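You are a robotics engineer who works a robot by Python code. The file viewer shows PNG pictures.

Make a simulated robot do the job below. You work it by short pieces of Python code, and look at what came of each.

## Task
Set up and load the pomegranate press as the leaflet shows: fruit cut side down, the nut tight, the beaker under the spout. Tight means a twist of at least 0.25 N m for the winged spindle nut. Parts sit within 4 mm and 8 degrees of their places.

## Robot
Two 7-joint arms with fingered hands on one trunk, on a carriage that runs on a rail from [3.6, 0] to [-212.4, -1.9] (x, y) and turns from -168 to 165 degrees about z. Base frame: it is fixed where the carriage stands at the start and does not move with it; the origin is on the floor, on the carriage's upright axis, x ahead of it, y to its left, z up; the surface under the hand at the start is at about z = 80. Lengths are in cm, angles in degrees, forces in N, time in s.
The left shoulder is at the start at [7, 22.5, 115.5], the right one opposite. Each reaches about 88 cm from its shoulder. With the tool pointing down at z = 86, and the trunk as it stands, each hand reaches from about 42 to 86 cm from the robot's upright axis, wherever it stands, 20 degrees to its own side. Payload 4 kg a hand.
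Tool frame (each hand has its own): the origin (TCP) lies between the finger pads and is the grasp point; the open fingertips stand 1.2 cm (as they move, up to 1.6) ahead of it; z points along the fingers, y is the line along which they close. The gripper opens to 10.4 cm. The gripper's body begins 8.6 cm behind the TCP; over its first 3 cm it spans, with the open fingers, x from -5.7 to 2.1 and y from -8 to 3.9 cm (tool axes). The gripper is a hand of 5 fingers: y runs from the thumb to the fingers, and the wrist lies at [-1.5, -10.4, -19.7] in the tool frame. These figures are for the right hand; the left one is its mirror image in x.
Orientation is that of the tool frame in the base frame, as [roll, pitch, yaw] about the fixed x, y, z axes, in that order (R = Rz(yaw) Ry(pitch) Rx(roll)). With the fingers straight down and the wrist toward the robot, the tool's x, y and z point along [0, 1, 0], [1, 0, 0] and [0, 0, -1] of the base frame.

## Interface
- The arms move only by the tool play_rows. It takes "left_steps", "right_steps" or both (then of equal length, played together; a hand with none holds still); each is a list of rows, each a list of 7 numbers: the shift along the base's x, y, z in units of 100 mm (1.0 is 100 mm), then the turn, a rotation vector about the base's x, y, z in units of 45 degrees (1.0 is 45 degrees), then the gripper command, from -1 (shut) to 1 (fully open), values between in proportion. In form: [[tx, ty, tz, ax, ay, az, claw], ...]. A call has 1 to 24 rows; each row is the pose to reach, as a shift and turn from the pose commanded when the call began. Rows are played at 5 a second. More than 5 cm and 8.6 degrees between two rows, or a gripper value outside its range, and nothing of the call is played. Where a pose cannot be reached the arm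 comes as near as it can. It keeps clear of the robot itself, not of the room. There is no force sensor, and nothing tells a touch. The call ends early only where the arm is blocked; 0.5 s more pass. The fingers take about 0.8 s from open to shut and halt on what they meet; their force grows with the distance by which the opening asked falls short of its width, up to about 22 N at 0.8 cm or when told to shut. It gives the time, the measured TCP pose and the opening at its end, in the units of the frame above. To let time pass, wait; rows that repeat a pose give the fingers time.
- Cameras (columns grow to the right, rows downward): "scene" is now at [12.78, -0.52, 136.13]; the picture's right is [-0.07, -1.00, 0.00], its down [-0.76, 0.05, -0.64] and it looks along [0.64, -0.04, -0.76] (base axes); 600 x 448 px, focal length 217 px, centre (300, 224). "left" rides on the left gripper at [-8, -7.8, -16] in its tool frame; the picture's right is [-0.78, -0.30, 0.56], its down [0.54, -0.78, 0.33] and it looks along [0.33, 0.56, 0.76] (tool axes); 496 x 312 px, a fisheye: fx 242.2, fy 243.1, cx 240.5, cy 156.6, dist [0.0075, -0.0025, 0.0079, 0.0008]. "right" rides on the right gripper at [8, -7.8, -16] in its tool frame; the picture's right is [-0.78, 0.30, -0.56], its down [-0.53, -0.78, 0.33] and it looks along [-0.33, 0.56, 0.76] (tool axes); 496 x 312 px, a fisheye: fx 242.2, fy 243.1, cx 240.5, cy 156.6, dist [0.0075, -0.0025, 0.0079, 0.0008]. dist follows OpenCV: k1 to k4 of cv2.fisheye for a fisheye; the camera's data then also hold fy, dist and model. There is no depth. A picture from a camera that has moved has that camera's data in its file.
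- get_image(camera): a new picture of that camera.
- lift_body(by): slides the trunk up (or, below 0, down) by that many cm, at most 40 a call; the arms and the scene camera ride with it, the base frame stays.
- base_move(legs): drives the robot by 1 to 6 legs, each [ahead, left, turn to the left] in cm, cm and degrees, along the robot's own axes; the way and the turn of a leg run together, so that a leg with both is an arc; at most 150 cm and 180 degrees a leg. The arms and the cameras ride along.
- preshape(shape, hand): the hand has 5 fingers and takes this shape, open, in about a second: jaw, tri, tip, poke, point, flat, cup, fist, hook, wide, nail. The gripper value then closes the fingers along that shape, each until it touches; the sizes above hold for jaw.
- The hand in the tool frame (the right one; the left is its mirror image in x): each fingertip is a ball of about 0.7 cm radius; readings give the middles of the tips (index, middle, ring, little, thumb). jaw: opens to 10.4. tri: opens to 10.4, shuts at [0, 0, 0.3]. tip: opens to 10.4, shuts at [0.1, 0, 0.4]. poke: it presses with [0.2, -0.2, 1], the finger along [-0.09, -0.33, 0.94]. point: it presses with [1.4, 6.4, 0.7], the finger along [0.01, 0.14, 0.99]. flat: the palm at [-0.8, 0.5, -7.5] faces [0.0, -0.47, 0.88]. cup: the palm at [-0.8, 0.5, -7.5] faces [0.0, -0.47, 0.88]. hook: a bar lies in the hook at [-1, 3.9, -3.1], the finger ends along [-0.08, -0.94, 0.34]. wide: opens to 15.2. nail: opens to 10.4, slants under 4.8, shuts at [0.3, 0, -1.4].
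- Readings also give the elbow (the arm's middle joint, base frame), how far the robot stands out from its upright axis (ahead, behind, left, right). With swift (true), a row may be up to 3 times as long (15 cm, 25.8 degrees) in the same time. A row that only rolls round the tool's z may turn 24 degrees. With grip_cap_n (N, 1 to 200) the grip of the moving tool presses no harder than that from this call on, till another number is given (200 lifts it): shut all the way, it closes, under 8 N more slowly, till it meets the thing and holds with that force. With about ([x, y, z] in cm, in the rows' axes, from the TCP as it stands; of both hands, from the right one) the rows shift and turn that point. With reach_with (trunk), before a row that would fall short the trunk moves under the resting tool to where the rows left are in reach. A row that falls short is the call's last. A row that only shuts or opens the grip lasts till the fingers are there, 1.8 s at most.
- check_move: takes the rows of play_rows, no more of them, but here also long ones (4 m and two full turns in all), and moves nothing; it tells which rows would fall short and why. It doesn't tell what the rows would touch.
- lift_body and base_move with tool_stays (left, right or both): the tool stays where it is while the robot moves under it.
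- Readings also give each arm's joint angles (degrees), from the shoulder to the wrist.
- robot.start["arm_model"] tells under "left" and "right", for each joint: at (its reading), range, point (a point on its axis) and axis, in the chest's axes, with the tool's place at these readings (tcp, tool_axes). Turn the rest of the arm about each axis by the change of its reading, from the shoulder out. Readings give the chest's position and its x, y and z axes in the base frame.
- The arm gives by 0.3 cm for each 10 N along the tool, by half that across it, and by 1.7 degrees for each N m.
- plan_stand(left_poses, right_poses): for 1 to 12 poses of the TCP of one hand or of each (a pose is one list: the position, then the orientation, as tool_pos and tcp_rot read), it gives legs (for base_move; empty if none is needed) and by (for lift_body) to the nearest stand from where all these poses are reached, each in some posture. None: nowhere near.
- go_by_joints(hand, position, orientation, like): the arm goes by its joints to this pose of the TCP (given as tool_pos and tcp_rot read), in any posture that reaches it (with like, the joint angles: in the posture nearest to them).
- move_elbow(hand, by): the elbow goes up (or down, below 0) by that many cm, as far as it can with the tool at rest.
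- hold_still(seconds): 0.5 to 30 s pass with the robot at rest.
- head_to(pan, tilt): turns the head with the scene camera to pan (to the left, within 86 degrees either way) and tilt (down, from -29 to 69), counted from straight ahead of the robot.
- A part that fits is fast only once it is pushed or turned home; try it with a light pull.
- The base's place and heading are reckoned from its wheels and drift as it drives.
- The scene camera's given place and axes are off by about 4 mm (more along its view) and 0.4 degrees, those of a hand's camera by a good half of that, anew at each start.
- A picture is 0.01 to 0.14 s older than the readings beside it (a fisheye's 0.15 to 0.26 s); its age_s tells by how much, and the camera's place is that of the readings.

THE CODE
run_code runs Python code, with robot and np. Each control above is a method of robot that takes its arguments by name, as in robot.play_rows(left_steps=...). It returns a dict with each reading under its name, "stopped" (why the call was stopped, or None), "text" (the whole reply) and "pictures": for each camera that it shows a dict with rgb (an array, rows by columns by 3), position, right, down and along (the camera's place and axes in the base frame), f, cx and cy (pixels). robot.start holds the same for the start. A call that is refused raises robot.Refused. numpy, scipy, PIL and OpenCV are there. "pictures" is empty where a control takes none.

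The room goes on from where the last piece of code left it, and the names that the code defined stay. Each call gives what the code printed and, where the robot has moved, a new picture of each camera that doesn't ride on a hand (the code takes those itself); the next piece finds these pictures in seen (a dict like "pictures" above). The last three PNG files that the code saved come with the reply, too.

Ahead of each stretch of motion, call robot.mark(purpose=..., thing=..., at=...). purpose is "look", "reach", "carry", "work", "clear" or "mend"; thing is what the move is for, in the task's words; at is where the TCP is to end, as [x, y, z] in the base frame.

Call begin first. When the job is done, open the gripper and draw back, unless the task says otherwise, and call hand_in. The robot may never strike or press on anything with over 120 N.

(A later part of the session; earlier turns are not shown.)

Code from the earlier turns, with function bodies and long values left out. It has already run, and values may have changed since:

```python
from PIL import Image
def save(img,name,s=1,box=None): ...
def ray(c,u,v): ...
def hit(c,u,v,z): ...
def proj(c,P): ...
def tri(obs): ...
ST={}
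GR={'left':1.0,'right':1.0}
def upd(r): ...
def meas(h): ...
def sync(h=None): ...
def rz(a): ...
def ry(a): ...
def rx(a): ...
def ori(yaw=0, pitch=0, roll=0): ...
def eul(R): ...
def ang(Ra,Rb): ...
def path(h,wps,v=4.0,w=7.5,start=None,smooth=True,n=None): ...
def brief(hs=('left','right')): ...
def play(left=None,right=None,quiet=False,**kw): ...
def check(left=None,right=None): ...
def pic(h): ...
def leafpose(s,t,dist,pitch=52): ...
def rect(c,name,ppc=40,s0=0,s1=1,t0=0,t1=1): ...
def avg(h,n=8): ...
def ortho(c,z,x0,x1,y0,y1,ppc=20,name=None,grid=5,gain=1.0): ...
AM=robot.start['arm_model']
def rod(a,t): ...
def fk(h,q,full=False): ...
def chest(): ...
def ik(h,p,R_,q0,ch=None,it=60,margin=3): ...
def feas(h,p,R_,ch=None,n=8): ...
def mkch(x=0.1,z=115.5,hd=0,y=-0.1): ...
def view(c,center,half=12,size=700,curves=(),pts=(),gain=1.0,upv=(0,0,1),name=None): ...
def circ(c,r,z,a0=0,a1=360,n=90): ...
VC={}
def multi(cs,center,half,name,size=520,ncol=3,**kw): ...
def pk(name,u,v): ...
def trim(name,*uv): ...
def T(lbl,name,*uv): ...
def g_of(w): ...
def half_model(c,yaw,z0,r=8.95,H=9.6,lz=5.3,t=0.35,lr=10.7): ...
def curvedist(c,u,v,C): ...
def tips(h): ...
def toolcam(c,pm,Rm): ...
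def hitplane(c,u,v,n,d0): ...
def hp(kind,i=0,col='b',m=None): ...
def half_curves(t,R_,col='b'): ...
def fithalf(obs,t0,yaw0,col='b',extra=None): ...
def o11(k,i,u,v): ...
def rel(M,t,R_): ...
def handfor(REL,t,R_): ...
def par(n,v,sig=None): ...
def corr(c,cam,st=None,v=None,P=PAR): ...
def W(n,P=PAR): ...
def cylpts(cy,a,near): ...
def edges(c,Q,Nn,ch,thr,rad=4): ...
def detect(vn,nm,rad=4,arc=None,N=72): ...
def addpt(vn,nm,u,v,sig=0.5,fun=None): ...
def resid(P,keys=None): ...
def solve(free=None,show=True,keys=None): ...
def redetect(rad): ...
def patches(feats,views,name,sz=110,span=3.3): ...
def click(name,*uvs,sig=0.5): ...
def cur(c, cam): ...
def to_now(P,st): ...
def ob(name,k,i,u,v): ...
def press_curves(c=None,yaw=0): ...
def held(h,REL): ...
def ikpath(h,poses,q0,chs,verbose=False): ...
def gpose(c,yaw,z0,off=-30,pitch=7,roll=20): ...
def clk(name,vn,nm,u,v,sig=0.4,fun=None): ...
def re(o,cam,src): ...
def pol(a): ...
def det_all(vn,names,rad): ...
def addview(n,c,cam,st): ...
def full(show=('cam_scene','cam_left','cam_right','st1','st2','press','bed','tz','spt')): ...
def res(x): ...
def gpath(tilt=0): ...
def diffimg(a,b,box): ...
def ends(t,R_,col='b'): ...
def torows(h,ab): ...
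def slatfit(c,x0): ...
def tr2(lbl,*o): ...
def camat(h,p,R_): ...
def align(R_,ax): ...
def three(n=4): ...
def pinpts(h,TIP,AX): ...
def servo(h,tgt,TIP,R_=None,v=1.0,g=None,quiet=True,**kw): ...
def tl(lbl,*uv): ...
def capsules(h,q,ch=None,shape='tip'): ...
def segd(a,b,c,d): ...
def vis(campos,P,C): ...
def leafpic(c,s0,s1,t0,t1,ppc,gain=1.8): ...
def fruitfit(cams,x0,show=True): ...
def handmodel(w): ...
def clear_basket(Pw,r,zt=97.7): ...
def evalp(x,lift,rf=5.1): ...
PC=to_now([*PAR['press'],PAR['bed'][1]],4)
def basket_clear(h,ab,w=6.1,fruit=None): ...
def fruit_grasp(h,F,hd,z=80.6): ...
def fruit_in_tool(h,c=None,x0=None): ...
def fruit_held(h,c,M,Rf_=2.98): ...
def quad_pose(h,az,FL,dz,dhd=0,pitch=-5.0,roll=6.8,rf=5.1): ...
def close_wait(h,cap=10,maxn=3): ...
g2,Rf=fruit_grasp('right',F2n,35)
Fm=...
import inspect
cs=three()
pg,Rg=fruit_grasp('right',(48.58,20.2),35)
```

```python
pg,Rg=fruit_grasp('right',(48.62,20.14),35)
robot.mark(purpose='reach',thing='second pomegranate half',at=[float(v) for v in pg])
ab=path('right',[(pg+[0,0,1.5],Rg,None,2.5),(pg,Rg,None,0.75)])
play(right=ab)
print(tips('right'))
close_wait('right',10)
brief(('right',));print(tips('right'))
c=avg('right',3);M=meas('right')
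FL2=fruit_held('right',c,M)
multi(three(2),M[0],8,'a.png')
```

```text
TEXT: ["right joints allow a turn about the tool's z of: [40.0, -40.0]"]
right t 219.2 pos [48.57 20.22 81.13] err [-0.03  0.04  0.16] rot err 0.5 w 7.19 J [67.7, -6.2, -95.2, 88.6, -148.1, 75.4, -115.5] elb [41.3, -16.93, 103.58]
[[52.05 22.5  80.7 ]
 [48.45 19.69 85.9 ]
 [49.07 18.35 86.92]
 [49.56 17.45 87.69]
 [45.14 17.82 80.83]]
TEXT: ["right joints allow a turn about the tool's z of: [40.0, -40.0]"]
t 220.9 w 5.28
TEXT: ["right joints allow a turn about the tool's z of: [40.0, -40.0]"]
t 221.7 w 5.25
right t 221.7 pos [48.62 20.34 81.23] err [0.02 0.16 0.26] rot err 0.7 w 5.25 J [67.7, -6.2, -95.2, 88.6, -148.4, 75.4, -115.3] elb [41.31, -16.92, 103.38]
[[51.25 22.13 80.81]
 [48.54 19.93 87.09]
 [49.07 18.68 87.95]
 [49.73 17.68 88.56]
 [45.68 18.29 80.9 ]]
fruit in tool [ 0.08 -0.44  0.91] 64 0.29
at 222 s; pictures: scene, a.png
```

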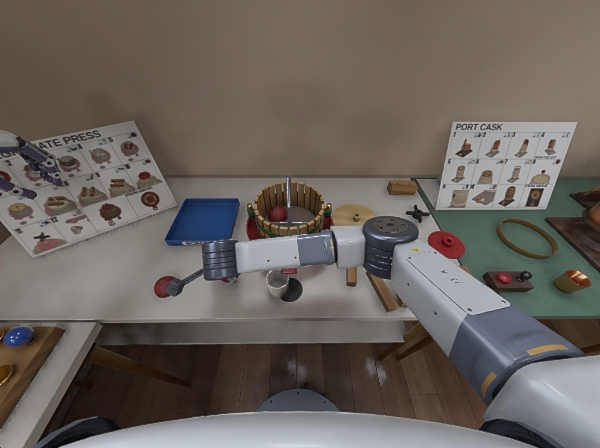

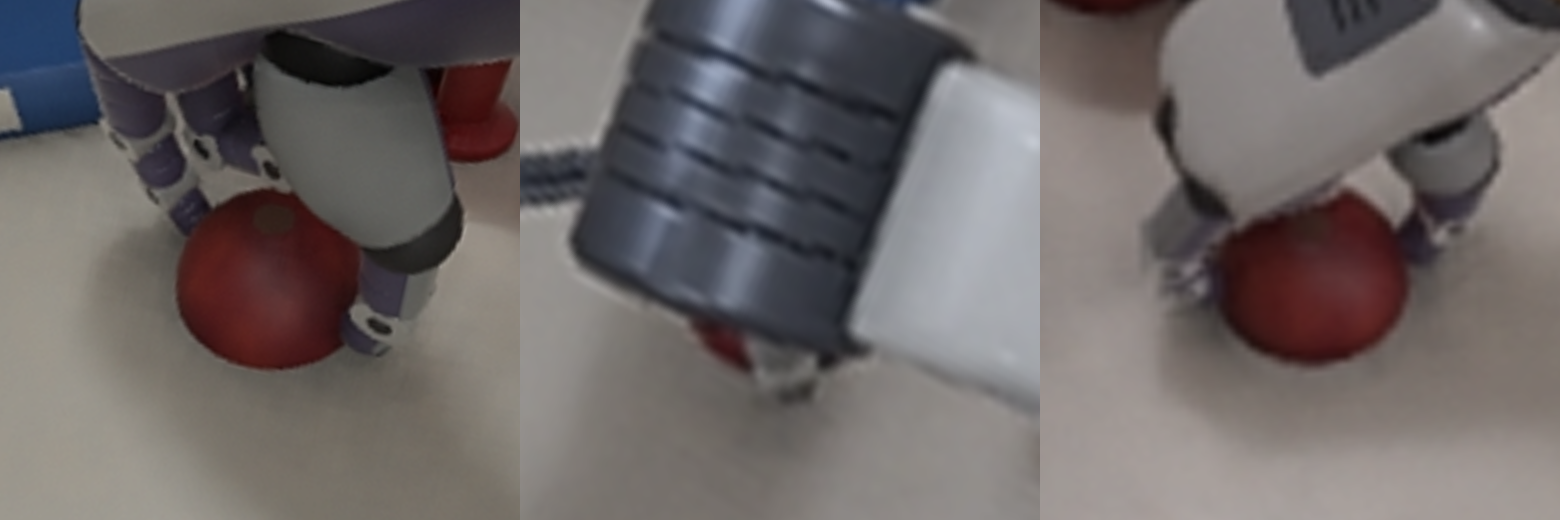

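```python
FL=np.array([0.15,-0.2,1.1])
pq,Rq=quad_pose('right',135,FL,0.3,roll=7.6)
print(pq,eul(Rq))
ab=path('right',[(pg+[0,0,1.5],None,-1,0.6),(pg+[0,0,4],None,-1,1.5),(np.r_[48.0,18.5,98],ori(39,-2.5,-7),-1,3.5),(np.r_[50,14,102],ori(43,-4,-7.4),-1,3),(np.r_[pq[:2],102],Rq,-1,3),(pq+[0,0,4],Rq,-1,2),(pq,Rq,-1,1)])
check(right=ab)
print(basket_clear('right',ab,5.4))
o=ikpath('right',[(a[0],a[1]) for a in ab],ST['right_joint angles'],[chest()]*len(ab));print(o[::4])
```

```text
[55.62  6.14 90.44] [-174.96    7.57  135.67]
22 rows: every row is in reach
right fingertips at the last pose, as now bent (base frame): [[57.8, 8.4, 89.7], [55.8, 6.2, 96.3], [56.7, 5.0, 97.2], [57.5, 4.3, 97.8], [53.1, 3.6, 90.4]]
[(6.6, 15.5, 3.4), (6.6, 15.5, 3.4), (6.6, 15.5, 3.5), (6.6, 15.5, 3.6), (6.5, 15.3, 3.9), (6.3, 15.1, 5.8), (6.3, 14.8, 7.2), (7.1, 14.6, 9.0), (7.4, 13.1, 9.8), (6.4, 11.1, 10.4), (5.0, 8.7, 10.7), (3.4, 5.9, 10.6), (2.9, 3.2, 12.7), (3.4, 0.9, 25.8), (2.1, 0.6, 23.9), (1.5, 0.6, 22.0), (0.7, 0.5, 20.1), (0.3, 0.4, 18.4), (0.3, 0.4, 17.5), (0.3, 0.4, 16.5), (0.2, 0.4, 15.6), (0.1, 0.4, 14.7)]
[[  68.89   -6.18  -95.44   88.75 -146.69   75.42 -115.24    0.01]
 [  76.35   -5.73  -93.33   92.8  -139.11   78.37 -115.07    0.  ]
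 [  89.46   -1.1   -83.87   98.5  -121.9    83.46 -123.46    0.  ]
 [  92.47   13.59  -81.98  100.42 -112.61   78.29 -139.44    0.  ]
 [  88.41   17.12  -87.57  100.95 -116.89   71.53 -140.61    0.  ]
 [  85.69   17.06  -92.26  100.5  -121.21   67.05 -138.46    0.02]]
at 222 s; pictures: scene
```

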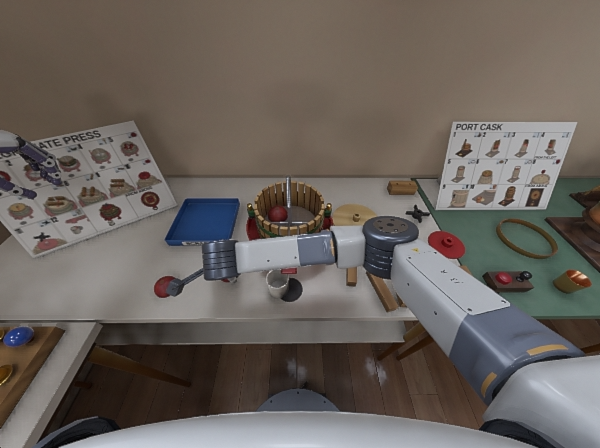

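```python
robot.mark(purpose='carry',thing='second pomegranate half',at=[float(v) for v in pq])
ab=path('right',[(pg+[0,0,1.5],None,-1,0.6),(pg+[0,0,4],None,-1,1.5)])
play(right=ab,quiet=True)
print(ST['right_gripper_width'])
if ST['right_gripper_width']>5.0:
    ab=path('right',[(np.r_[48.0,18.5,98],ori(39,-2.5,-7),-1,3.5),(np.r_[50,14,102],ori(43,-4,-7.4),-1,3),(np.r_[pq[:2],102],Rq,-1,2.5)])
    play(right=ab)
c=avg('right',3);M=meas('right')
FL2=fruit_held('right',c,M);print(tips('right'))
multi(three(2),M[0]-[0,0,3],12,'a.png')
```

```text
TEXT: ["right joints allow a turn about the tool's z of: [40.0, -40.0]"]
5.25
TEXT: ["right joints allow a turn about the tool's z of: [120.0, -20.0]"]
right t 225.6 pos [ 55.71   6.2  101.86] err [ 0.09  0.06 -0.14] rot err 0.3 w 5.23 J [93.4, 16.6, -83.0, 100.0, -110.7, 75.8, -142.7] elb [43.04, -30.8, 118.34]
fruit in tool [-0.02 -0.01  1.2 ] 51 0.41
[[ 57.96   8.38 101.17]
 [ 55.98   6.32 107.87]
 [ 56.95   5.19 108.77]
 [ 57.66   4.23 109.48]
 [ 53.17   3.66 101.84]]
at 226 s; pictures: scene, a.png
```

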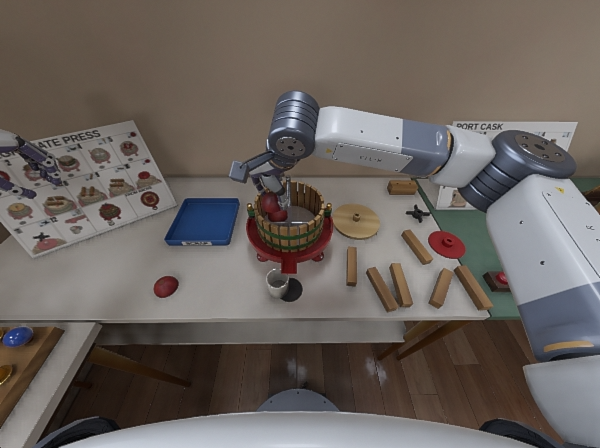

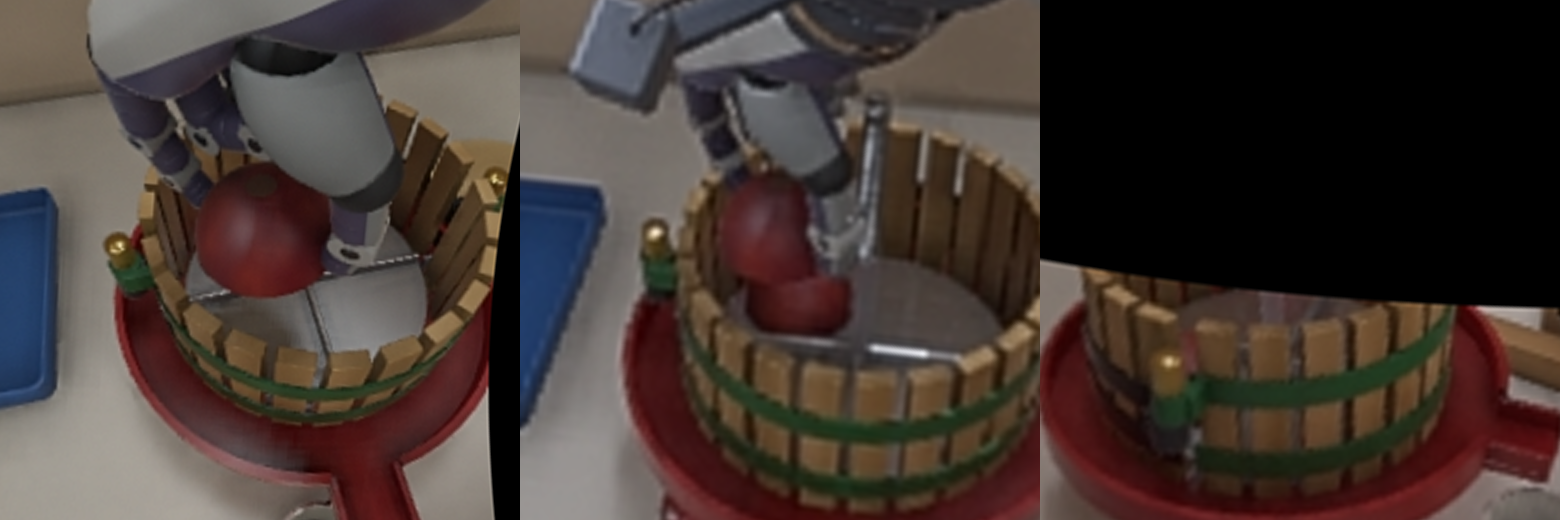

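```python
SB=cur(avg('scene',8),'scene')
FL=np.array([0.08,-0.18,1.13])
pq,Rq=quad_pose('right',135,FL,0.3,roll=7.6)
pq=pq-np.r_[0.06,0.04,0]
ab=path('right',[(pq+[0,0,9.5],Rq,-1,2.0),(pq+[0,0,3],Rq,-1,2.2),(pq,Rq,-1,1)])
play(right=ab)
print(tips('right'))
M=meas('right');print('fruit centre',M[0]+M[1]@FL-np.r_[PC[:2],0])
multi(three(2),M[0],10,'a.png')
```

```text
TEXT: ["right joints allow a turn about the tool's z of: [130.0, -20.0]"]
right t 227.4 pos [55.46  6.03 90.72] err [-0.03 -0.11  0.26] rot err 0.8 w 5.16 J [82.3, 17.5, -90.2, 101.2, -124.4, 68.0, -138.5] elb [43.06, -31.02, 111.97]
[[57.72  8.21 90.06]
 [55.72  6.1  96.73]
 [56.68  4.95 97.62]
 [57.39  3.99 98.32]
 [52.91  3.49 90.66]]
fruit centre [-3.7   3.48 89.61]
at 227 s; pictures: scene, a.png
```

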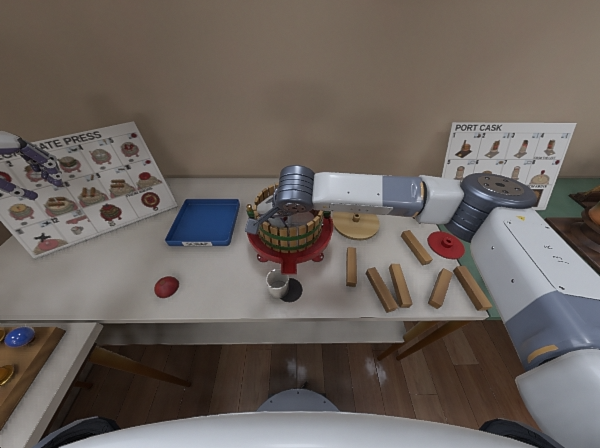

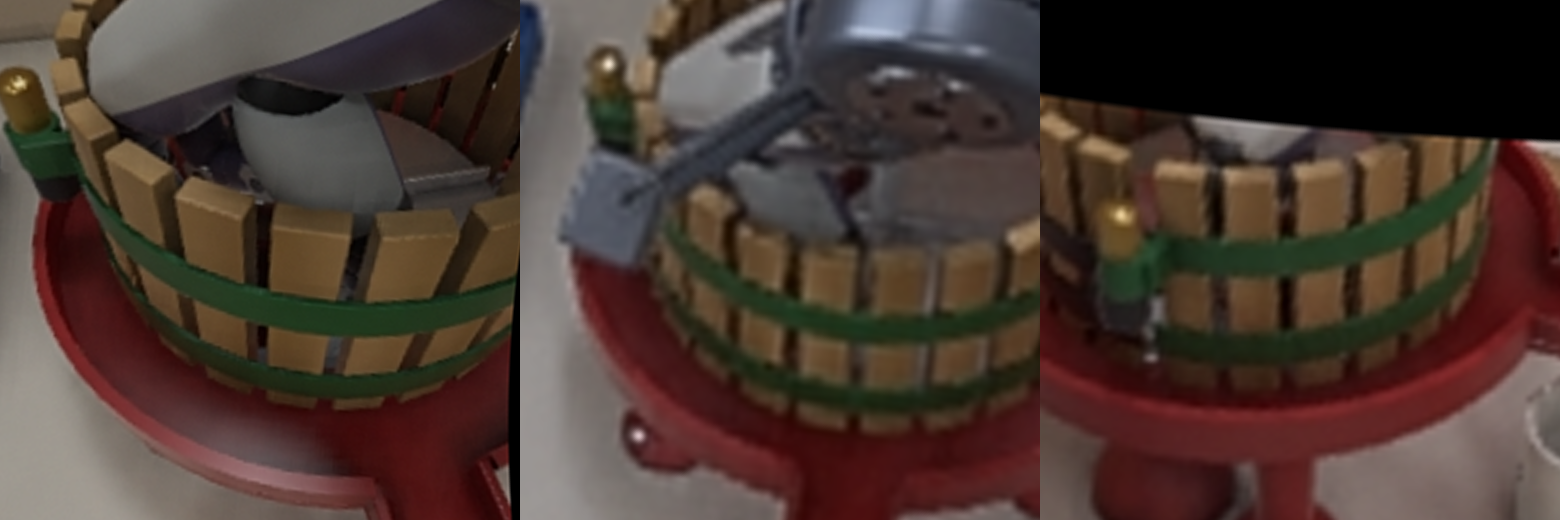

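```python
robot.mark(purpose='clear',thing='second pomegranate half',at=[float(v) for v in pq+[0,0,12]])
play(right=[(pq,Rq,g_of(6.2))]*2,grip_cap_n=4)
print(tips('right'))
ab=path('right',[(pq+[0,0,2],Rq,None,1.0),(pq+[0,0,12],Rq,None,2.5)])
play(right=ab,grip_cap_n=200)
cs=three(4)
multi(cs,[57,4,91],10,'a.png',curves=[circ(np.r_[PC[:2]+[sx*3.6,sy*3.6],89.0],2.95) for sx in(1,-1) for sy in (1,)])
```

```text
TEXT: ["right joints allow a turn about the tool's z of: [130.0, -20.0]"]
right t 229.1 pos [55.4   6.13 90.79] err [-0.09 -0.01  0.33] rot err 0.9 w 6.09 J [82.3, 17.4, -90.1, 101.2, -124.5, 68.0, -138.4] elb [43.06, -31.02, 111.97]
[[57.94  8.56 90.19]
 [55.64  6.2  96.8 ]
 [56.6   5.05 97.69]
 [57.31  4.09 98.39]
 [52.51  3.32 90.73]]
TEXT: ["right joints allow a turn about the tool's z of: [120.0, -20.0]"]
right t 230.9 pos [ 55.46   6.15 102.37] err [-0.03  0.01 -0.09] rot err 0.2 w 6.0 J [93.2, 16.7, -82.6, 100.6, -110.9, 76.5, -142.4] elb [42.99, -30.58, 118.53]
Traceback (most recent call last):
  File "code119", line 7, in <module>
    multi(cs,[57,4,91],10,'a.png',curves=[circ(np.r_[PC[:2]+[sx*3.6,sy*3.6],89.0],2.95) for sx in(1,-1) for sy in (1,)])
                                          ~~~~^^^^^^^^^^^^^^^^^^^^^^^^^^^^^^^^^^^^^^^^^
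TypeError: circ() missing 1 required positional argument: 'z'
at 231 s; pictures: scene
```

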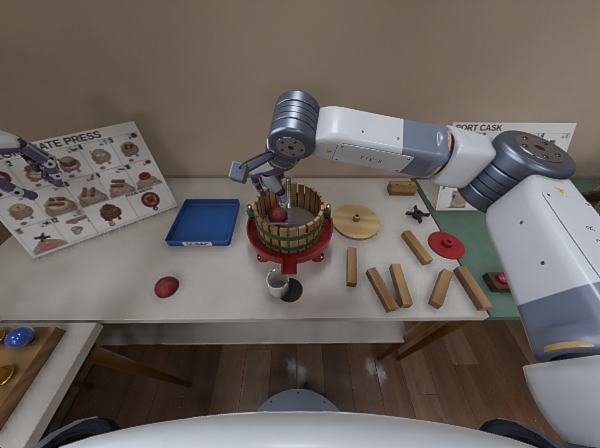

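```python
cv_=[circ(PC[:2]+[sx*3.6,sy*3.6],2.95,89.0) for sx in(1,-1) for sy in (1,)]
multi(cs,[57,4,91],10,'a.png',curves=cv_,gain=1.3)
multi(cs[:1],[57,5,90],7,'b.png',size=800,gain=1.4)
```

```text
at 231 s; pictures: a.png, b.png
```

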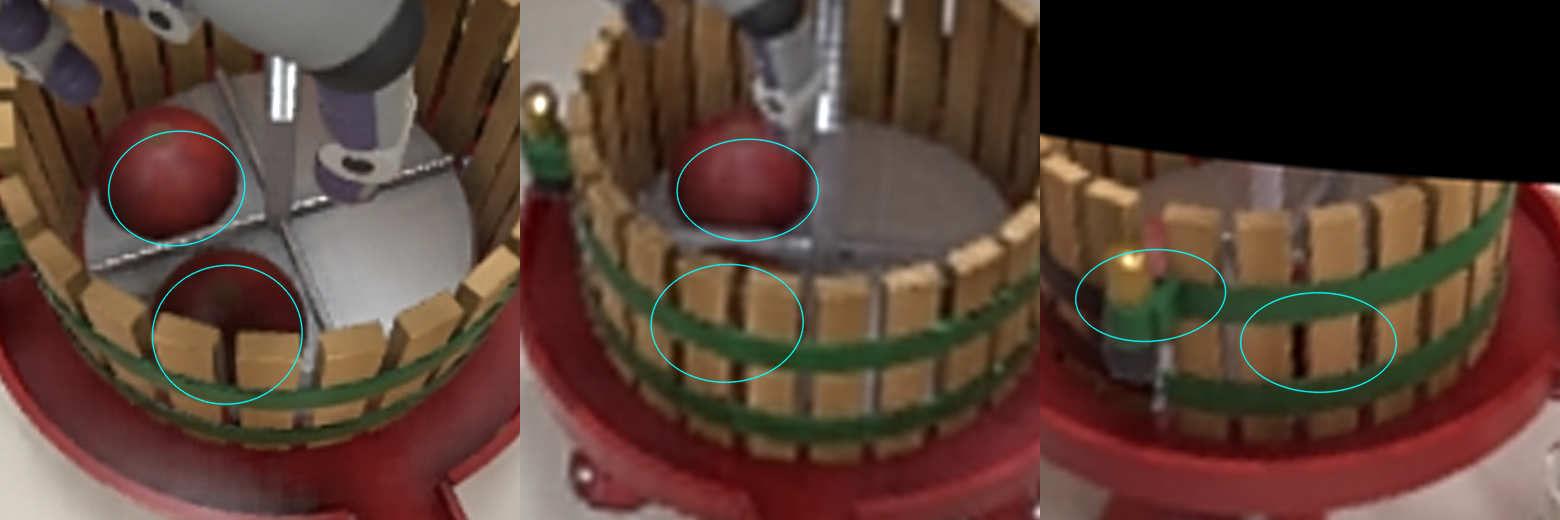

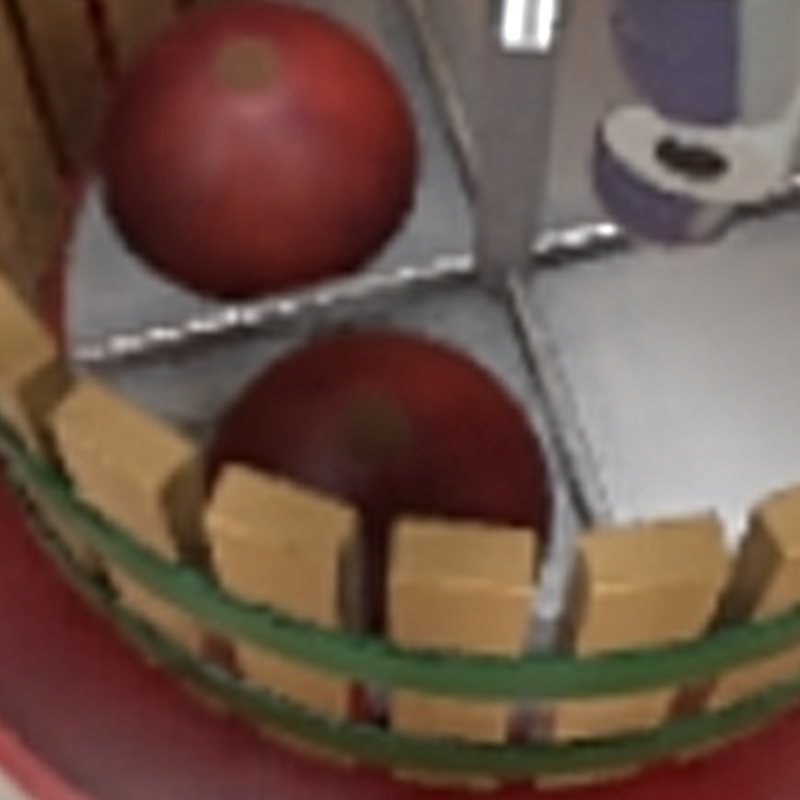

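```python
vc=VC['b.png'][0]
for uv in ((247,65),(372,425)):
    for z in (92.0,92.2):
        print(uv,z,hit(vc,*uv,z)-np.r_[PC[:2],0])
for uv in ((505,275),(80,355),(600,520),(620,237),(410,5)):
    print(uv,hit(vc,*uv,89.5)-np.r_[PC[:2],0])
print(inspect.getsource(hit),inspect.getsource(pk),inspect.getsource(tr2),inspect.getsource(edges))
```

```text
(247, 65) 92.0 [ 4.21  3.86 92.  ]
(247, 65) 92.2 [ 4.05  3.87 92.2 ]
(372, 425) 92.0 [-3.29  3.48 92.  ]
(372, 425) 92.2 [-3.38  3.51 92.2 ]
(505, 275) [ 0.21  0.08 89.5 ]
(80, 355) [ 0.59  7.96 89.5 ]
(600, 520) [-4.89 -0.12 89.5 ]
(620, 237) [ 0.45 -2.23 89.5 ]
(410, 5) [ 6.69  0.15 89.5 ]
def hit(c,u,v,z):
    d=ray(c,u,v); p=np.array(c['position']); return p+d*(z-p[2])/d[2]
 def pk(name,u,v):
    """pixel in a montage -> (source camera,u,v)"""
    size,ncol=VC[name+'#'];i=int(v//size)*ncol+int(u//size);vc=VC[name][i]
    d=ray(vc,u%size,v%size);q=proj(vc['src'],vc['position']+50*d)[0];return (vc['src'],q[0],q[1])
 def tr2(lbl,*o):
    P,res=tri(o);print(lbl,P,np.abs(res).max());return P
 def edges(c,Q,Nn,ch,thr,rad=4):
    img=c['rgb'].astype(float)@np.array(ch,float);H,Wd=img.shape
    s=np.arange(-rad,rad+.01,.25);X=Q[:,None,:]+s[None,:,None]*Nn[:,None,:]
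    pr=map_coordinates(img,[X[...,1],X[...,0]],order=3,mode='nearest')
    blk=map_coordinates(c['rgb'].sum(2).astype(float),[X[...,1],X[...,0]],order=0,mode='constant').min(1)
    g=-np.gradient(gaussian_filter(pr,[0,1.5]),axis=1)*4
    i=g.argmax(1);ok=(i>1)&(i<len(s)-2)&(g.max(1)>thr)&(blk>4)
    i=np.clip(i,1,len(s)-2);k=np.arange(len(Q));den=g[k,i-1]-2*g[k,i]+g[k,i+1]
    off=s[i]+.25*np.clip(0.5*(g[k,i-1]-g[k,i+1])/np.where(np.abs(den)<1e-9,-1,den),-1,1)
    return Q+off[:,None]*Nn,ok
at 231 s; pictures: none, as the robot has not moved
```

```python
cs=three(6)
multi([cs[2],cs[1]],[58,11,83],9,'a.png',size=700,gain=1.5,curves=[circ([59,10.1],2.95,79.9),circ([53.7,10.7],2,79.9),circ(PC,12.65,87.6,30,170),circ(PC,12.65,89.9,30,170)])
for hd in (-90,-75,-60):
  for pit in (8,15):
    R_=ori(hd,pit,0);p=np.array([59,7.8,83.0])-R_@[1.1,10.6,-2]
    ab=path('left',[(p+[-3,14,6],R_,1),(p+[0,0,1.5],R_,1),(p,R_,1)])
    o=ikpath('left',[(a[0],a[1]) for a in ab],ST['left_joint angles'],[chest()]*len(ab));print(hd,pit,p,o[-1],o[:,-1].max())
print(AM['left']['range'])
```

```text
-90 8 [57.9  18.02 79.54] [ 52.96  45.81 -64.21  80.02 108.58 -64.34 -72.42   0.  ] 0.005580174599513405
-90 15 [57.9  17.52 78.32] [ 50.73  45.4  -64.34  75.86 117.47 -62.63 -81.32   0.  ] 0.007429793958247665
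-75 8 [55.29 17.39 79.54] [ 51.24  54.15 -69.08  95.12 101.64 -47.2  -52.15   0.  ] 0.005091053600242587
-75 15 [55.42 16.91 78.32] [ 49.43  54.71 -71.04  92.2  113.98 -41.46 -64.98   0.  ] 0.0056906257342871315
-60 8 [52.94 16.1  79.54] [ 50.19  58.93 -73.55 107.87  79.24 -35.27 -19.42   0.01] 0.01731716502892292
-60 15 [53.19 15.67 78.32] [ 52.59  60.38 -81.69 105.78  89.86 -22.34 -30.29   0.01] 0.012564769517730608
[[-66.0, 170.0], [-23.0, 147.0], [-147.0, 147.0], [2.0, 144.0], [-164.0, 164.0], [-115.0, 115.0], [-172.0, 172.0]]
at 231 s; pictures: a.png
```

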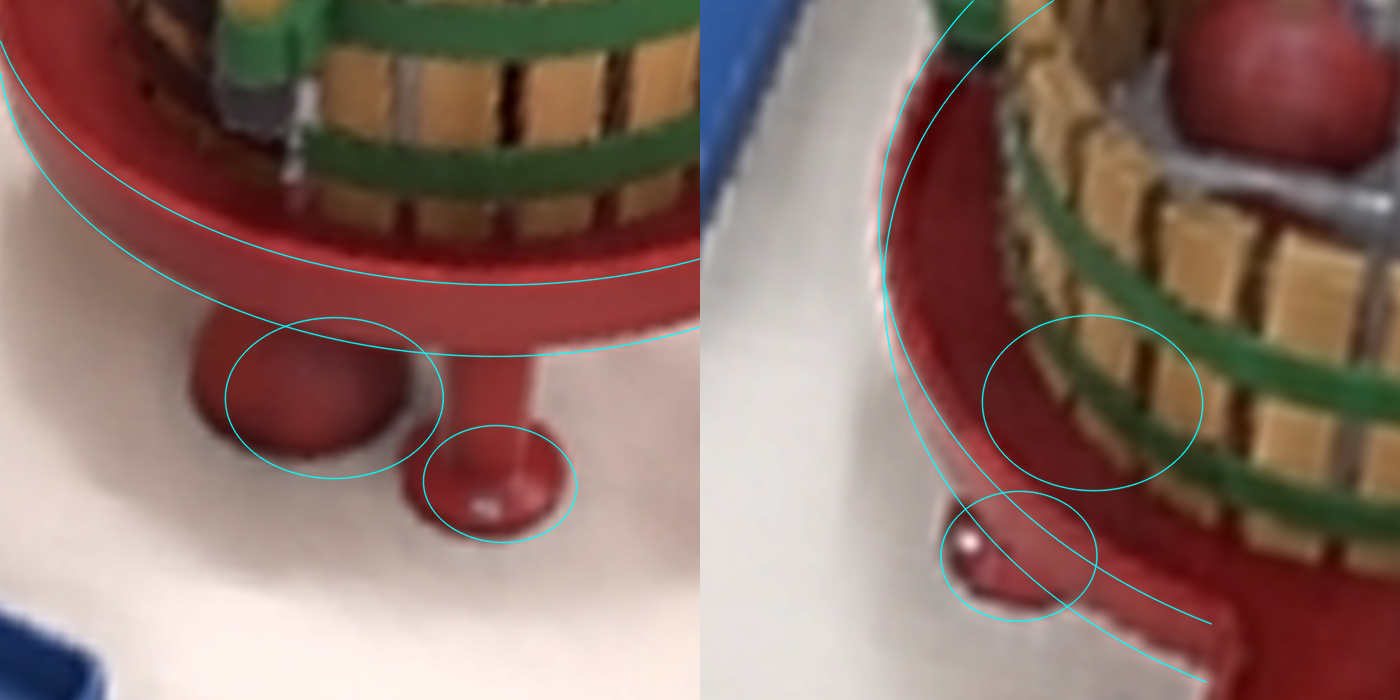

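```python
robot.mark(purpose='reach',thing='pomegranate half lying under the press pan',at=[58.5,30,84])
r=robot.preshape(shape='cup',hand='left');upd(r);GR['left']=1
print(r['text'])
M=meas('left');print((tips('left')-M[0])@M[1])
```

```text
time: 231.8
left_tool_pos: [50.1, 49.72, 110.28]
left_tcp_rot: [174.9, -0.1, 64.4]
left_gripper_width: 4.93
left_shape: cup
left_fingertips: [[-1.79, 9.74, -2.66], [0.96, 10.43, -1.72], [3.7, 9.5, -2.12], [6.17, 6.92, -3.19], [-5.57, 3.88, -3.39]]
left_joint angles: [63.2, 95.7, -44.3, 97.6, 110.3, -69.2, -21.8]
left_elbow: [9.4, 56.46, 118.65]
right_tool_pos: [55.44, 6.15, 102.39]
right_tcp_rot: [-175.2, 7.6, 135.5]
right_gripper_width: 6.0
right_shape: tip
right_fingertips: [[0.03, 3.84, 0.4], [-0.91, -0.4, -4.75], [-2.55, -0.72, -5.48], [-3.5, -0.8, -6.22], [-0.02, -3.93, 0.23]]
right_joint angles: [93.2, 16.7, -82.6, 100.6, -110.9, 76.5, -142.3]
right_elbow: [42.99, -30.58, 118.53]
trunk travel left (down, up): [-65.7, 28.3]
robot x, y, heading: [3.63, -0.35, -0.3]
stands out: [57.9, 237.8, 62.6, 36.2]
chest position: [3.33, -0.04, 116.44]
chest axes: [[1.0, -0.0055, 0.0], [0.0055, 1.0, 0.0], [0.0, 0.0, 1.0]]
head pan, tilt: [0.1, 48.1]
[[-1.79  9.74 -2.66]
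 [ 0.96 10.43 -1.72]
 [ 3.7   9.5  -2.12]
 [ 6.17  6.92 -3.19]
 [-5.57  3.88 -3.39]]
at 232 s; pictures: scene
```

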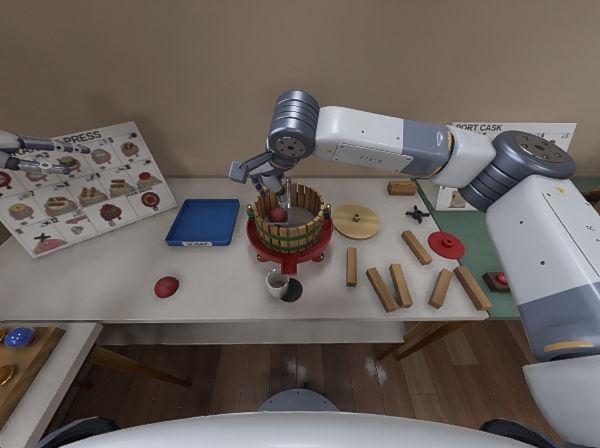

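```python
Rk=ori(-85,12,0)
pL=np.array([57.0,30.5,84.0])
abL=path('left',[(np.array([53.5,40,95]),ori(-60,9,0),0.7,3.6),(pL,Rk,0.5,3.0)])
abR=path('right',[(np.array([51.5,3.5,104]),ori(35,-3,-6),None,3),(np.array([50,-12,104]),ori(15,0,-3),None,4),(np.array([55,-33,102]),ori(-5,0,0),None,4)])
print(len(abL),len(abR))
N=max(len(abL),len(abR))
abL=path('left',[(np.array([53.5,40,95]),ori(-60,9,0),0.7,3.6),(pL,Rk,0.5,3.0)],n=N)
print(basket_clear('right',abR,6.0))
r=check(left=abL,right=abR)
```

```text
11 11
[(4.8, 1.6, 14.6), (5.6, 2.9, 13.1), (5.9, 3.5, 13.0), (5.1, 6.2, 13.2), (5.8, 10.0, 12.9), (8.0, 13.9, 13.1), (10.9, 17.6, 14.1), (14.3, 21.6, 16.0), (18.0, 24.5, 18.6), (21.8, 26.3, 21.6), (25.8, 28.5, 25.0)]
11 rows: every row is in reach
left fingertips at the last pose, as now bent (base frame): [[55.8, 21.5, 88.8], [58.7, 20.7, 88.3], [61.5, 21.9, 88.4], [63.8, 24.8, 88.9], [51.7, 27.0, 88.2]]
right fingertips at the last pose, as now bent (base frame): [[58.8, -33.3, 101.6], [54.5, -33.8, 106.7], [54.0, -35.4, 107.5], [53.8, -36.5, 108.2], [51.1, -32.6, 101.6]]
at 232 s; pictures: scene
```

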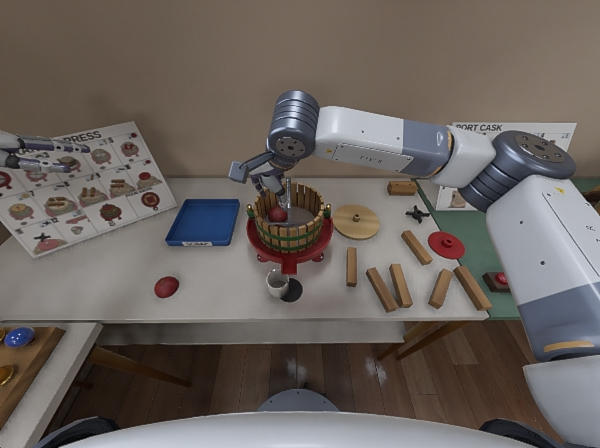

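```python
robot.mark(purpose='reach',thing='pomegranate half lying under the press pan',at=[float(v) for v in pL])
play(left=abL,right=abR)
M=meas('left');print(tips('left'));print((tips('left')-M[0])@M[1])
cs=three(6)
multi([cs[2],cs[1]],[58,14,84],12,'a.png',size=700,gain=1.4,curves=[circ([60,9.8],2.95,79.9),circ([53.7,10.7],2,79.9),circ(PC,12.65,87.6,30,170),circ(PC,12.65,89.9,30,170)])
Image.fromarray(cs[0]['rgb']).resize((992,624),Image.LANCZOS).save('b.png')
```

```text
TEXT: ["left joints allow a turn about the tool's z of: [110.0, -220.0]", "right joints allow a turn about the tool's z of: [320.0, -30.0]"]
left t 235.2 pos [56.93 30.43 84.15] err [-0.07 -0.07  0.15] rot err 0.1 w 4.74 J [52.5, 59.5, -59.6, 77.2, 122.0, -71.3, -82.5] elb [25.77, 50.63, 105.81]
right t 235.2 pos [ 55.1  -32.87 102.01] err [0.1  0.13 0.01] rot err 0.3 w 5.99 J [87.4, 74.2, -76.6, 120.1, -113.9, 75.9, -128.2] elb [20.97, -54.82, 116.27]
[[55.88 21.73 88.06]
 [58.66 20.83 87.8 ]
 [61.43 21.92 87.97]
 [63.83 24.71 88.82]
 [51.91 26.65 88.42]]
[[-1.81  9.2  -2.02]
 [ 0.88 10.26 -1.53]
 [ 3.73  9.47 -1.88]
 [ 6.37  7.14 -3.26]
 [-5.34  4.15 -3.47]]
at 235 s; pictures: scene, a.png, b.png
```

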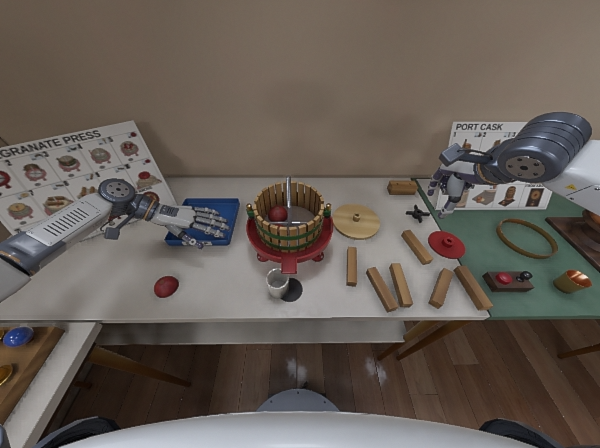

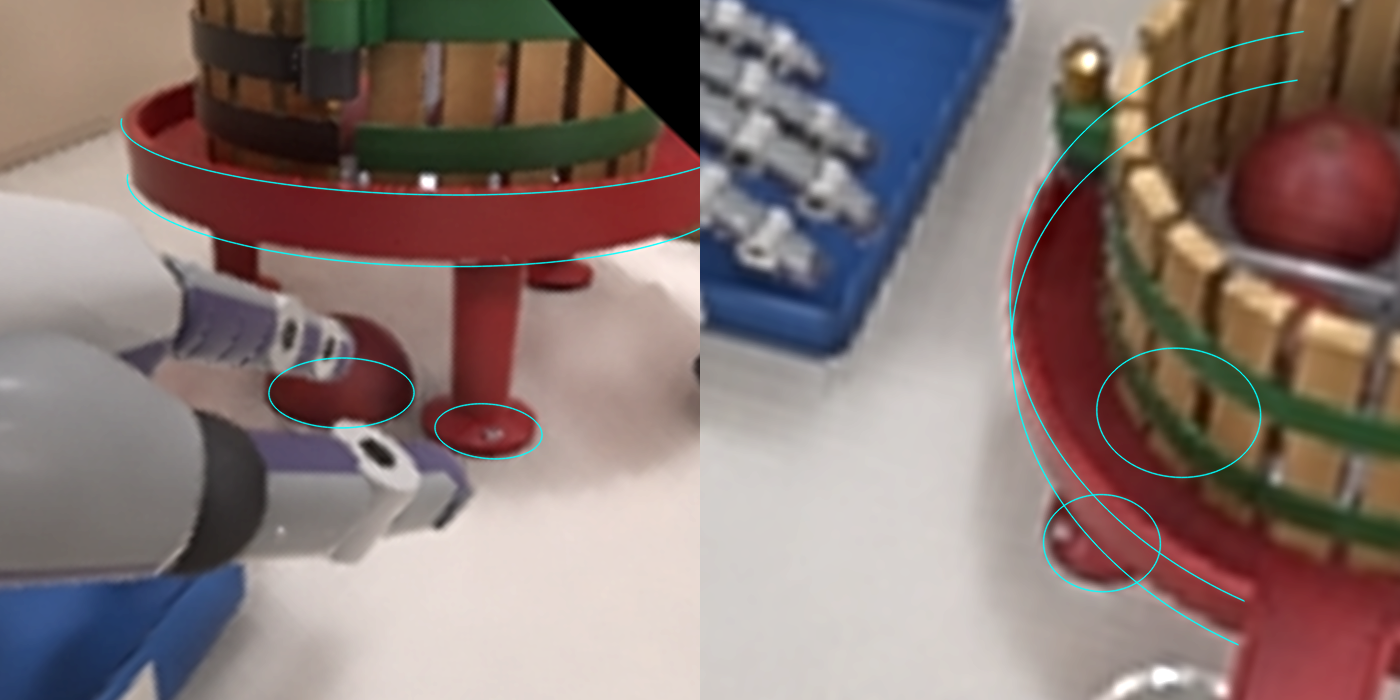

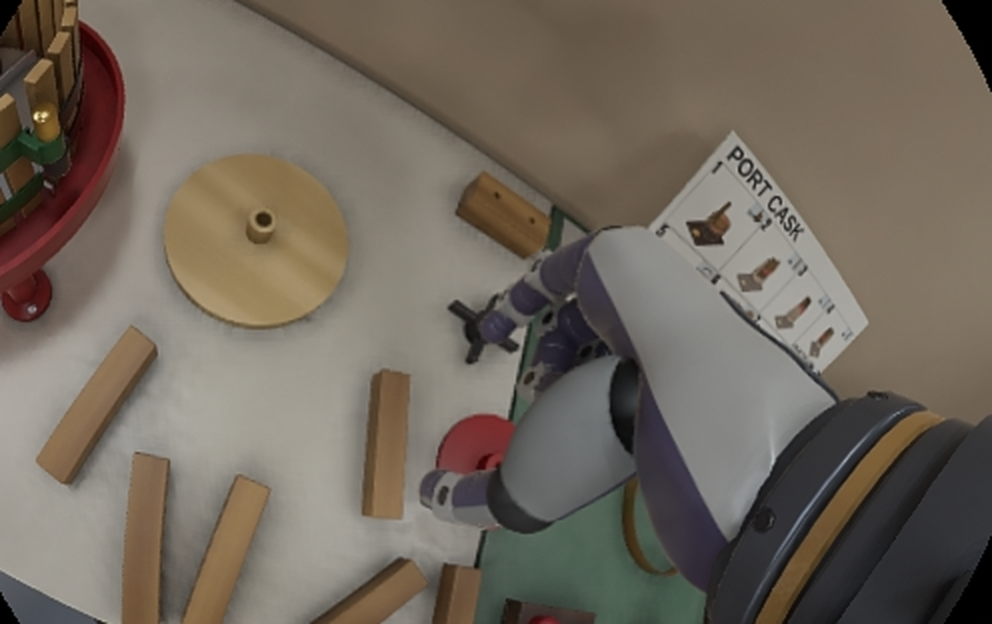

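```python
RW=cs[0];SW=cs[1];LW=cs[2]
Rk=ori(-92,21,0)
CR=np.array([-0.42,10.3,-2.55])   # cradle point between index and middle tips
pE=np.array([60.3,16.0,84.2])-Rk@CR
print(pE)
ab=path('left',[(pE,Rk,1,2.0)])
play(left=ab)
M=meas('left');print(tips('left'));print((tips('left')-M[0])@M[1])
cs=three(4)
multi([cs[2],cs[1]],[58,16,84],12,'a.png',size=700,gain=1.4,curves=[circ([60,9.8],2.95,79.9),circ([54.0,10.7],2,79.9),circ(PC,12.65,87.6,30,170),circ(PC,12.65,89.9,30,170)])
```

```text
[61.02 24.68 78.13]
TEXT: ["left joints allow a turn about the tool's z of: [80.0, -60.0]"]
left t 236.6 pos [60.93 24.93 78.39] err [-0.09  0.25  0.26] rot err 0.4 w 6.0 J [51.9, 42.1, -58.2, 54.4, 124.7, -78.5, -98.0] elb [31.93, 44.02, 100.61]
[[58.72 16.73 84.56]
 [61.5  15.41 84.55]
 [64.48 16.5  84.29]
 [67.07 19.03 84.39]
 [55.49 22.46 83.09]]
[[-1.93  9.93 -2.81]
 [ 0.88 11.07 -2.34]
 [ 3.83  9.88 -2.51]
 [ 6.34  7.47 -3.52]
 [-5.34  4.15 -3.47]]
at 237 s; pictures: scene, a.png
```

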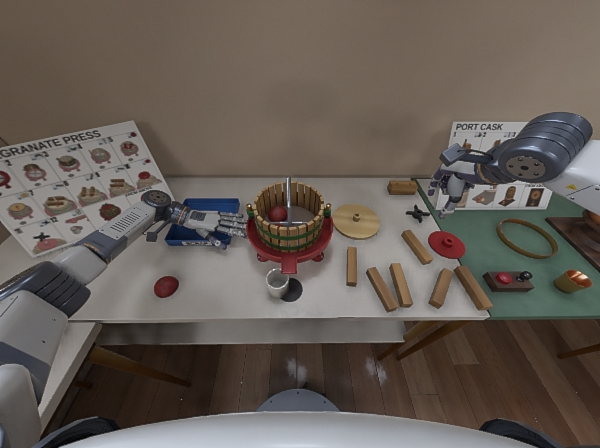

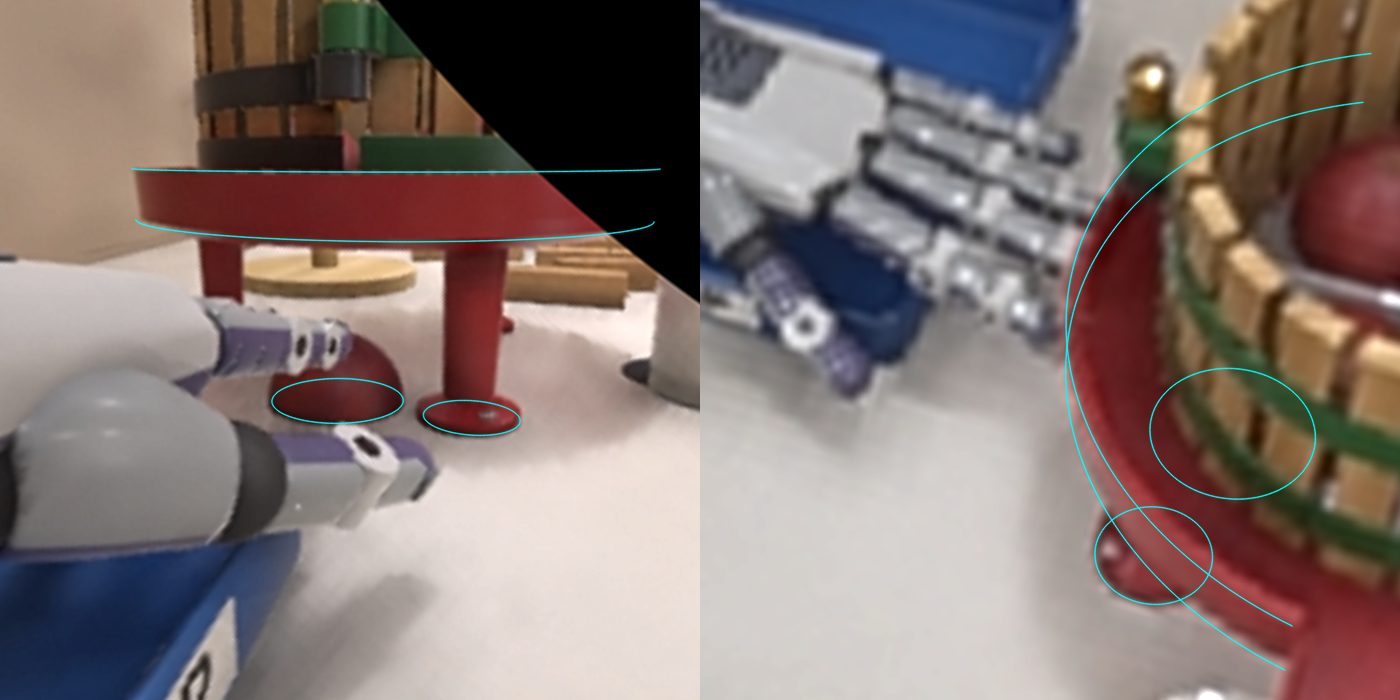

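```python
LW2=cs[2]
vc=VC['a.png'][0]
def hx(u,v,x):
    d=ray(vc,u,v);p=vc['position'];return p+d*(x-p[0])/d[0]
print('cam',vc['position'])
for nm,u,v,x in (('shell front top',205,298,59.5),('shell front top',205,298,61.8),('finger top',230,301,59.3),('finger top',230,301,61.8),('shell top',150,270,60),('shell top',150,270,62),('pip top',290,316,59),('pip top',290,316,61.6),('tip',352,342,58.7),('fruit top',340,333,60),('thumb bottom',240,545,57),('thumb bottom',100,550,58),('thumb bottom',330,528,56)):
    print(nm,hx(u,v,x))
print(fruitfit([LW,LW2],[60,9.8,2.92,80.2,79.95]))
```

```text
cam [53.05 37.8  90.31]
shell front top [59.5  24.02 87.32]
shell front top [61.8  19.1  86.25]
finger top [59.3  23.09 87.07]
finger top [61.8  17.2  85.78]
shell top [60.   25.43 88.15]
shell top [62.   21.87 87.53]
pip top [59.   19.47 85.92]
pip top [61.6  11.45 84.  ]
tip [58.7  12.56 83.34]
fruit top [60.    9.21 82.8 ]
thumb bottom [57.   28.59 84.19]
thumb bottom [58.   30.86 85.36]
thumb bottom [56.   26.56 83.47]
fruit [60.15  9.45  2.96 79.84 79.68] [19, 11] 0.19
[60.15  9.45  2.96 79.84 79.68]
at 237 s; pictures: none, as the robot has not moved
```

```python
pI=pE+np.array([0.15,-9.1,-0.55])
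robot.mark(purpose='reach',thing='pomegranate half lying under the press pan',at=[float(v) for v in pI])
ab=path('left',[(pE+[0.05,-2,-0.4],Rk,1,1.5),(pI+[0,1.5,0],Rk,1,1.6),(pI,Rk,1,0.8)])
play(left=ab)
print(tips('left'))
c1=cur(avg('left',2),'left')
play(left=[(pI,Rk,-1)]*2,grip_cap_n=4)
M=meas('left');print(tips('left'));print((tips('left')-M[0])@M[1])
c2=cur(avg('left',3),'left')
multi([c1,c2],[58,11,83],9,'a.png',size=700,gain=1.4,curves=[circ([60.1,9.6],2.95,79.85)])
```

```text
TEXT: ["left joints allow a turn about the tool's z of: [90.0, -50.0]"]
left t 238.5 pos [61.3  15.7  77.62] err [0.13 0.12 0.04] rot err 0.3 w 6.0 J [51.4, 36.8, -60.8, 61.3, 121.3, -69.0, -90.2] elb [33.14, 41.56, 99.04]
[[59.09  7.49 83.78]
 [61.86  6.17 83.76]
 [64.85  7.32 83.47]
 [67.44  9.78 83.6 ]
 [55.86 13.23 82.32]]
TEXT: ["left joints allow a turn about the tool's z of: [90.0, -50.0]"]
left t 243.8 pos [61.36 15.5  77.81] err [ 0.19 -0.08  0.23] rot err 0.4 w 4.62 J [51.4, 36.8, -60.6, 61.3, 121.6, -69.1, -90.3] elb [33.14, 41.56, 99.04]
[[59.3   7.78 82.83]
 [62.02  7.08 81.88]
 [64.74  7.31 83.19]
 [67.43  9.84 83.56]
 [56.44 12.88 82.86]]
[[-1.8   9.08 -1.86]
 [ 0.94  9.3  -0.74]
 [ 3.65  9.48 -2.07]
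 [ 6.26  7.17 -3.35]
 [-4.82  4.42 -3.71]]
at 244 s; pictures: scene, a.png
```

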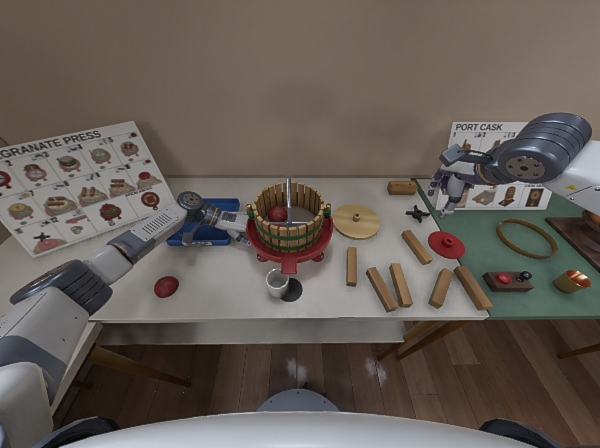

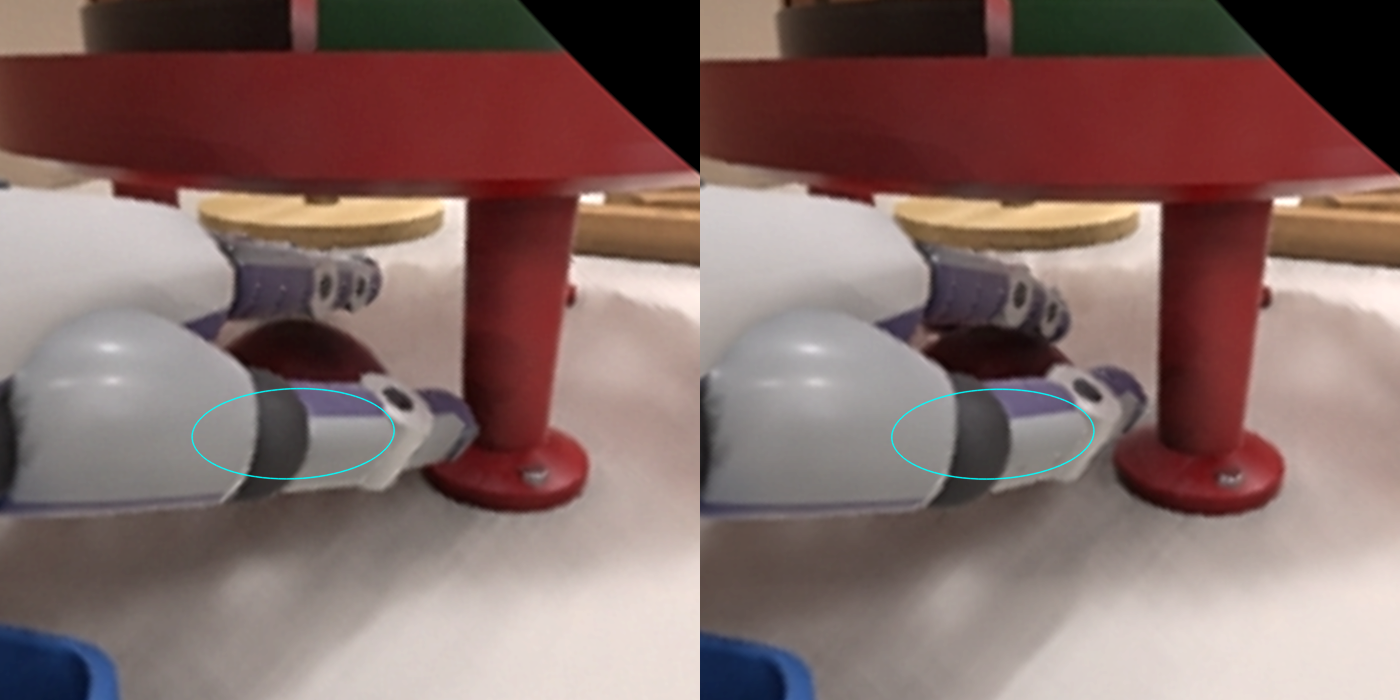

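```python
pD=pI+np.array([0.1,4.5,-0.1])
robot.mark(purpose='work',thing='pomegranate half: draw it out from under the pan',at=[55,27,78])
ab=path('left',[(pI+[0.05,1,-0.15],Rk,-1,0.5),(pD,Rk,-1,0.9)])
play(left=ab)
M=meas('left');print(tips('left'));print((tips('left')-M[0])@M[1])
cs=three(3)
multi([cs[2],cs[1]],[58,14,83],10,'a.png',size=700,gain=1.4,curves=[circ([60.2,14.1],2.95,79.85)])
```

```text
TEXT: ["left joints allow a turn about the tool's z of: [80.0, -50.0]"]
left t 245.5 pos [61.13 20.02 77.91] err [-0.14 -0.06  0.43] rot err 0.4 w 4.66 J [51.7, 39.4, -60.3, 57.8, 124.0, -73.2, -94.5] elb [32.57, 42.58, 99.97]
[[58.91 12.22 82.96]
 [61.85 11.5  81.95]
 [64.52 11.83 83.28]
 [67.22 14.36 83.69]
 [56.21 17.39 82.95]]
[[-1.97  9.16 -1.87]
 [ 0.99  9.38 -0.69]
 [ 3.65  9.48 -2.07]
 [ 6.28  7.19 -3.39]
 [-4.82  4.42 -3.71]]
at 246 s; pictures: scene, a.png
```

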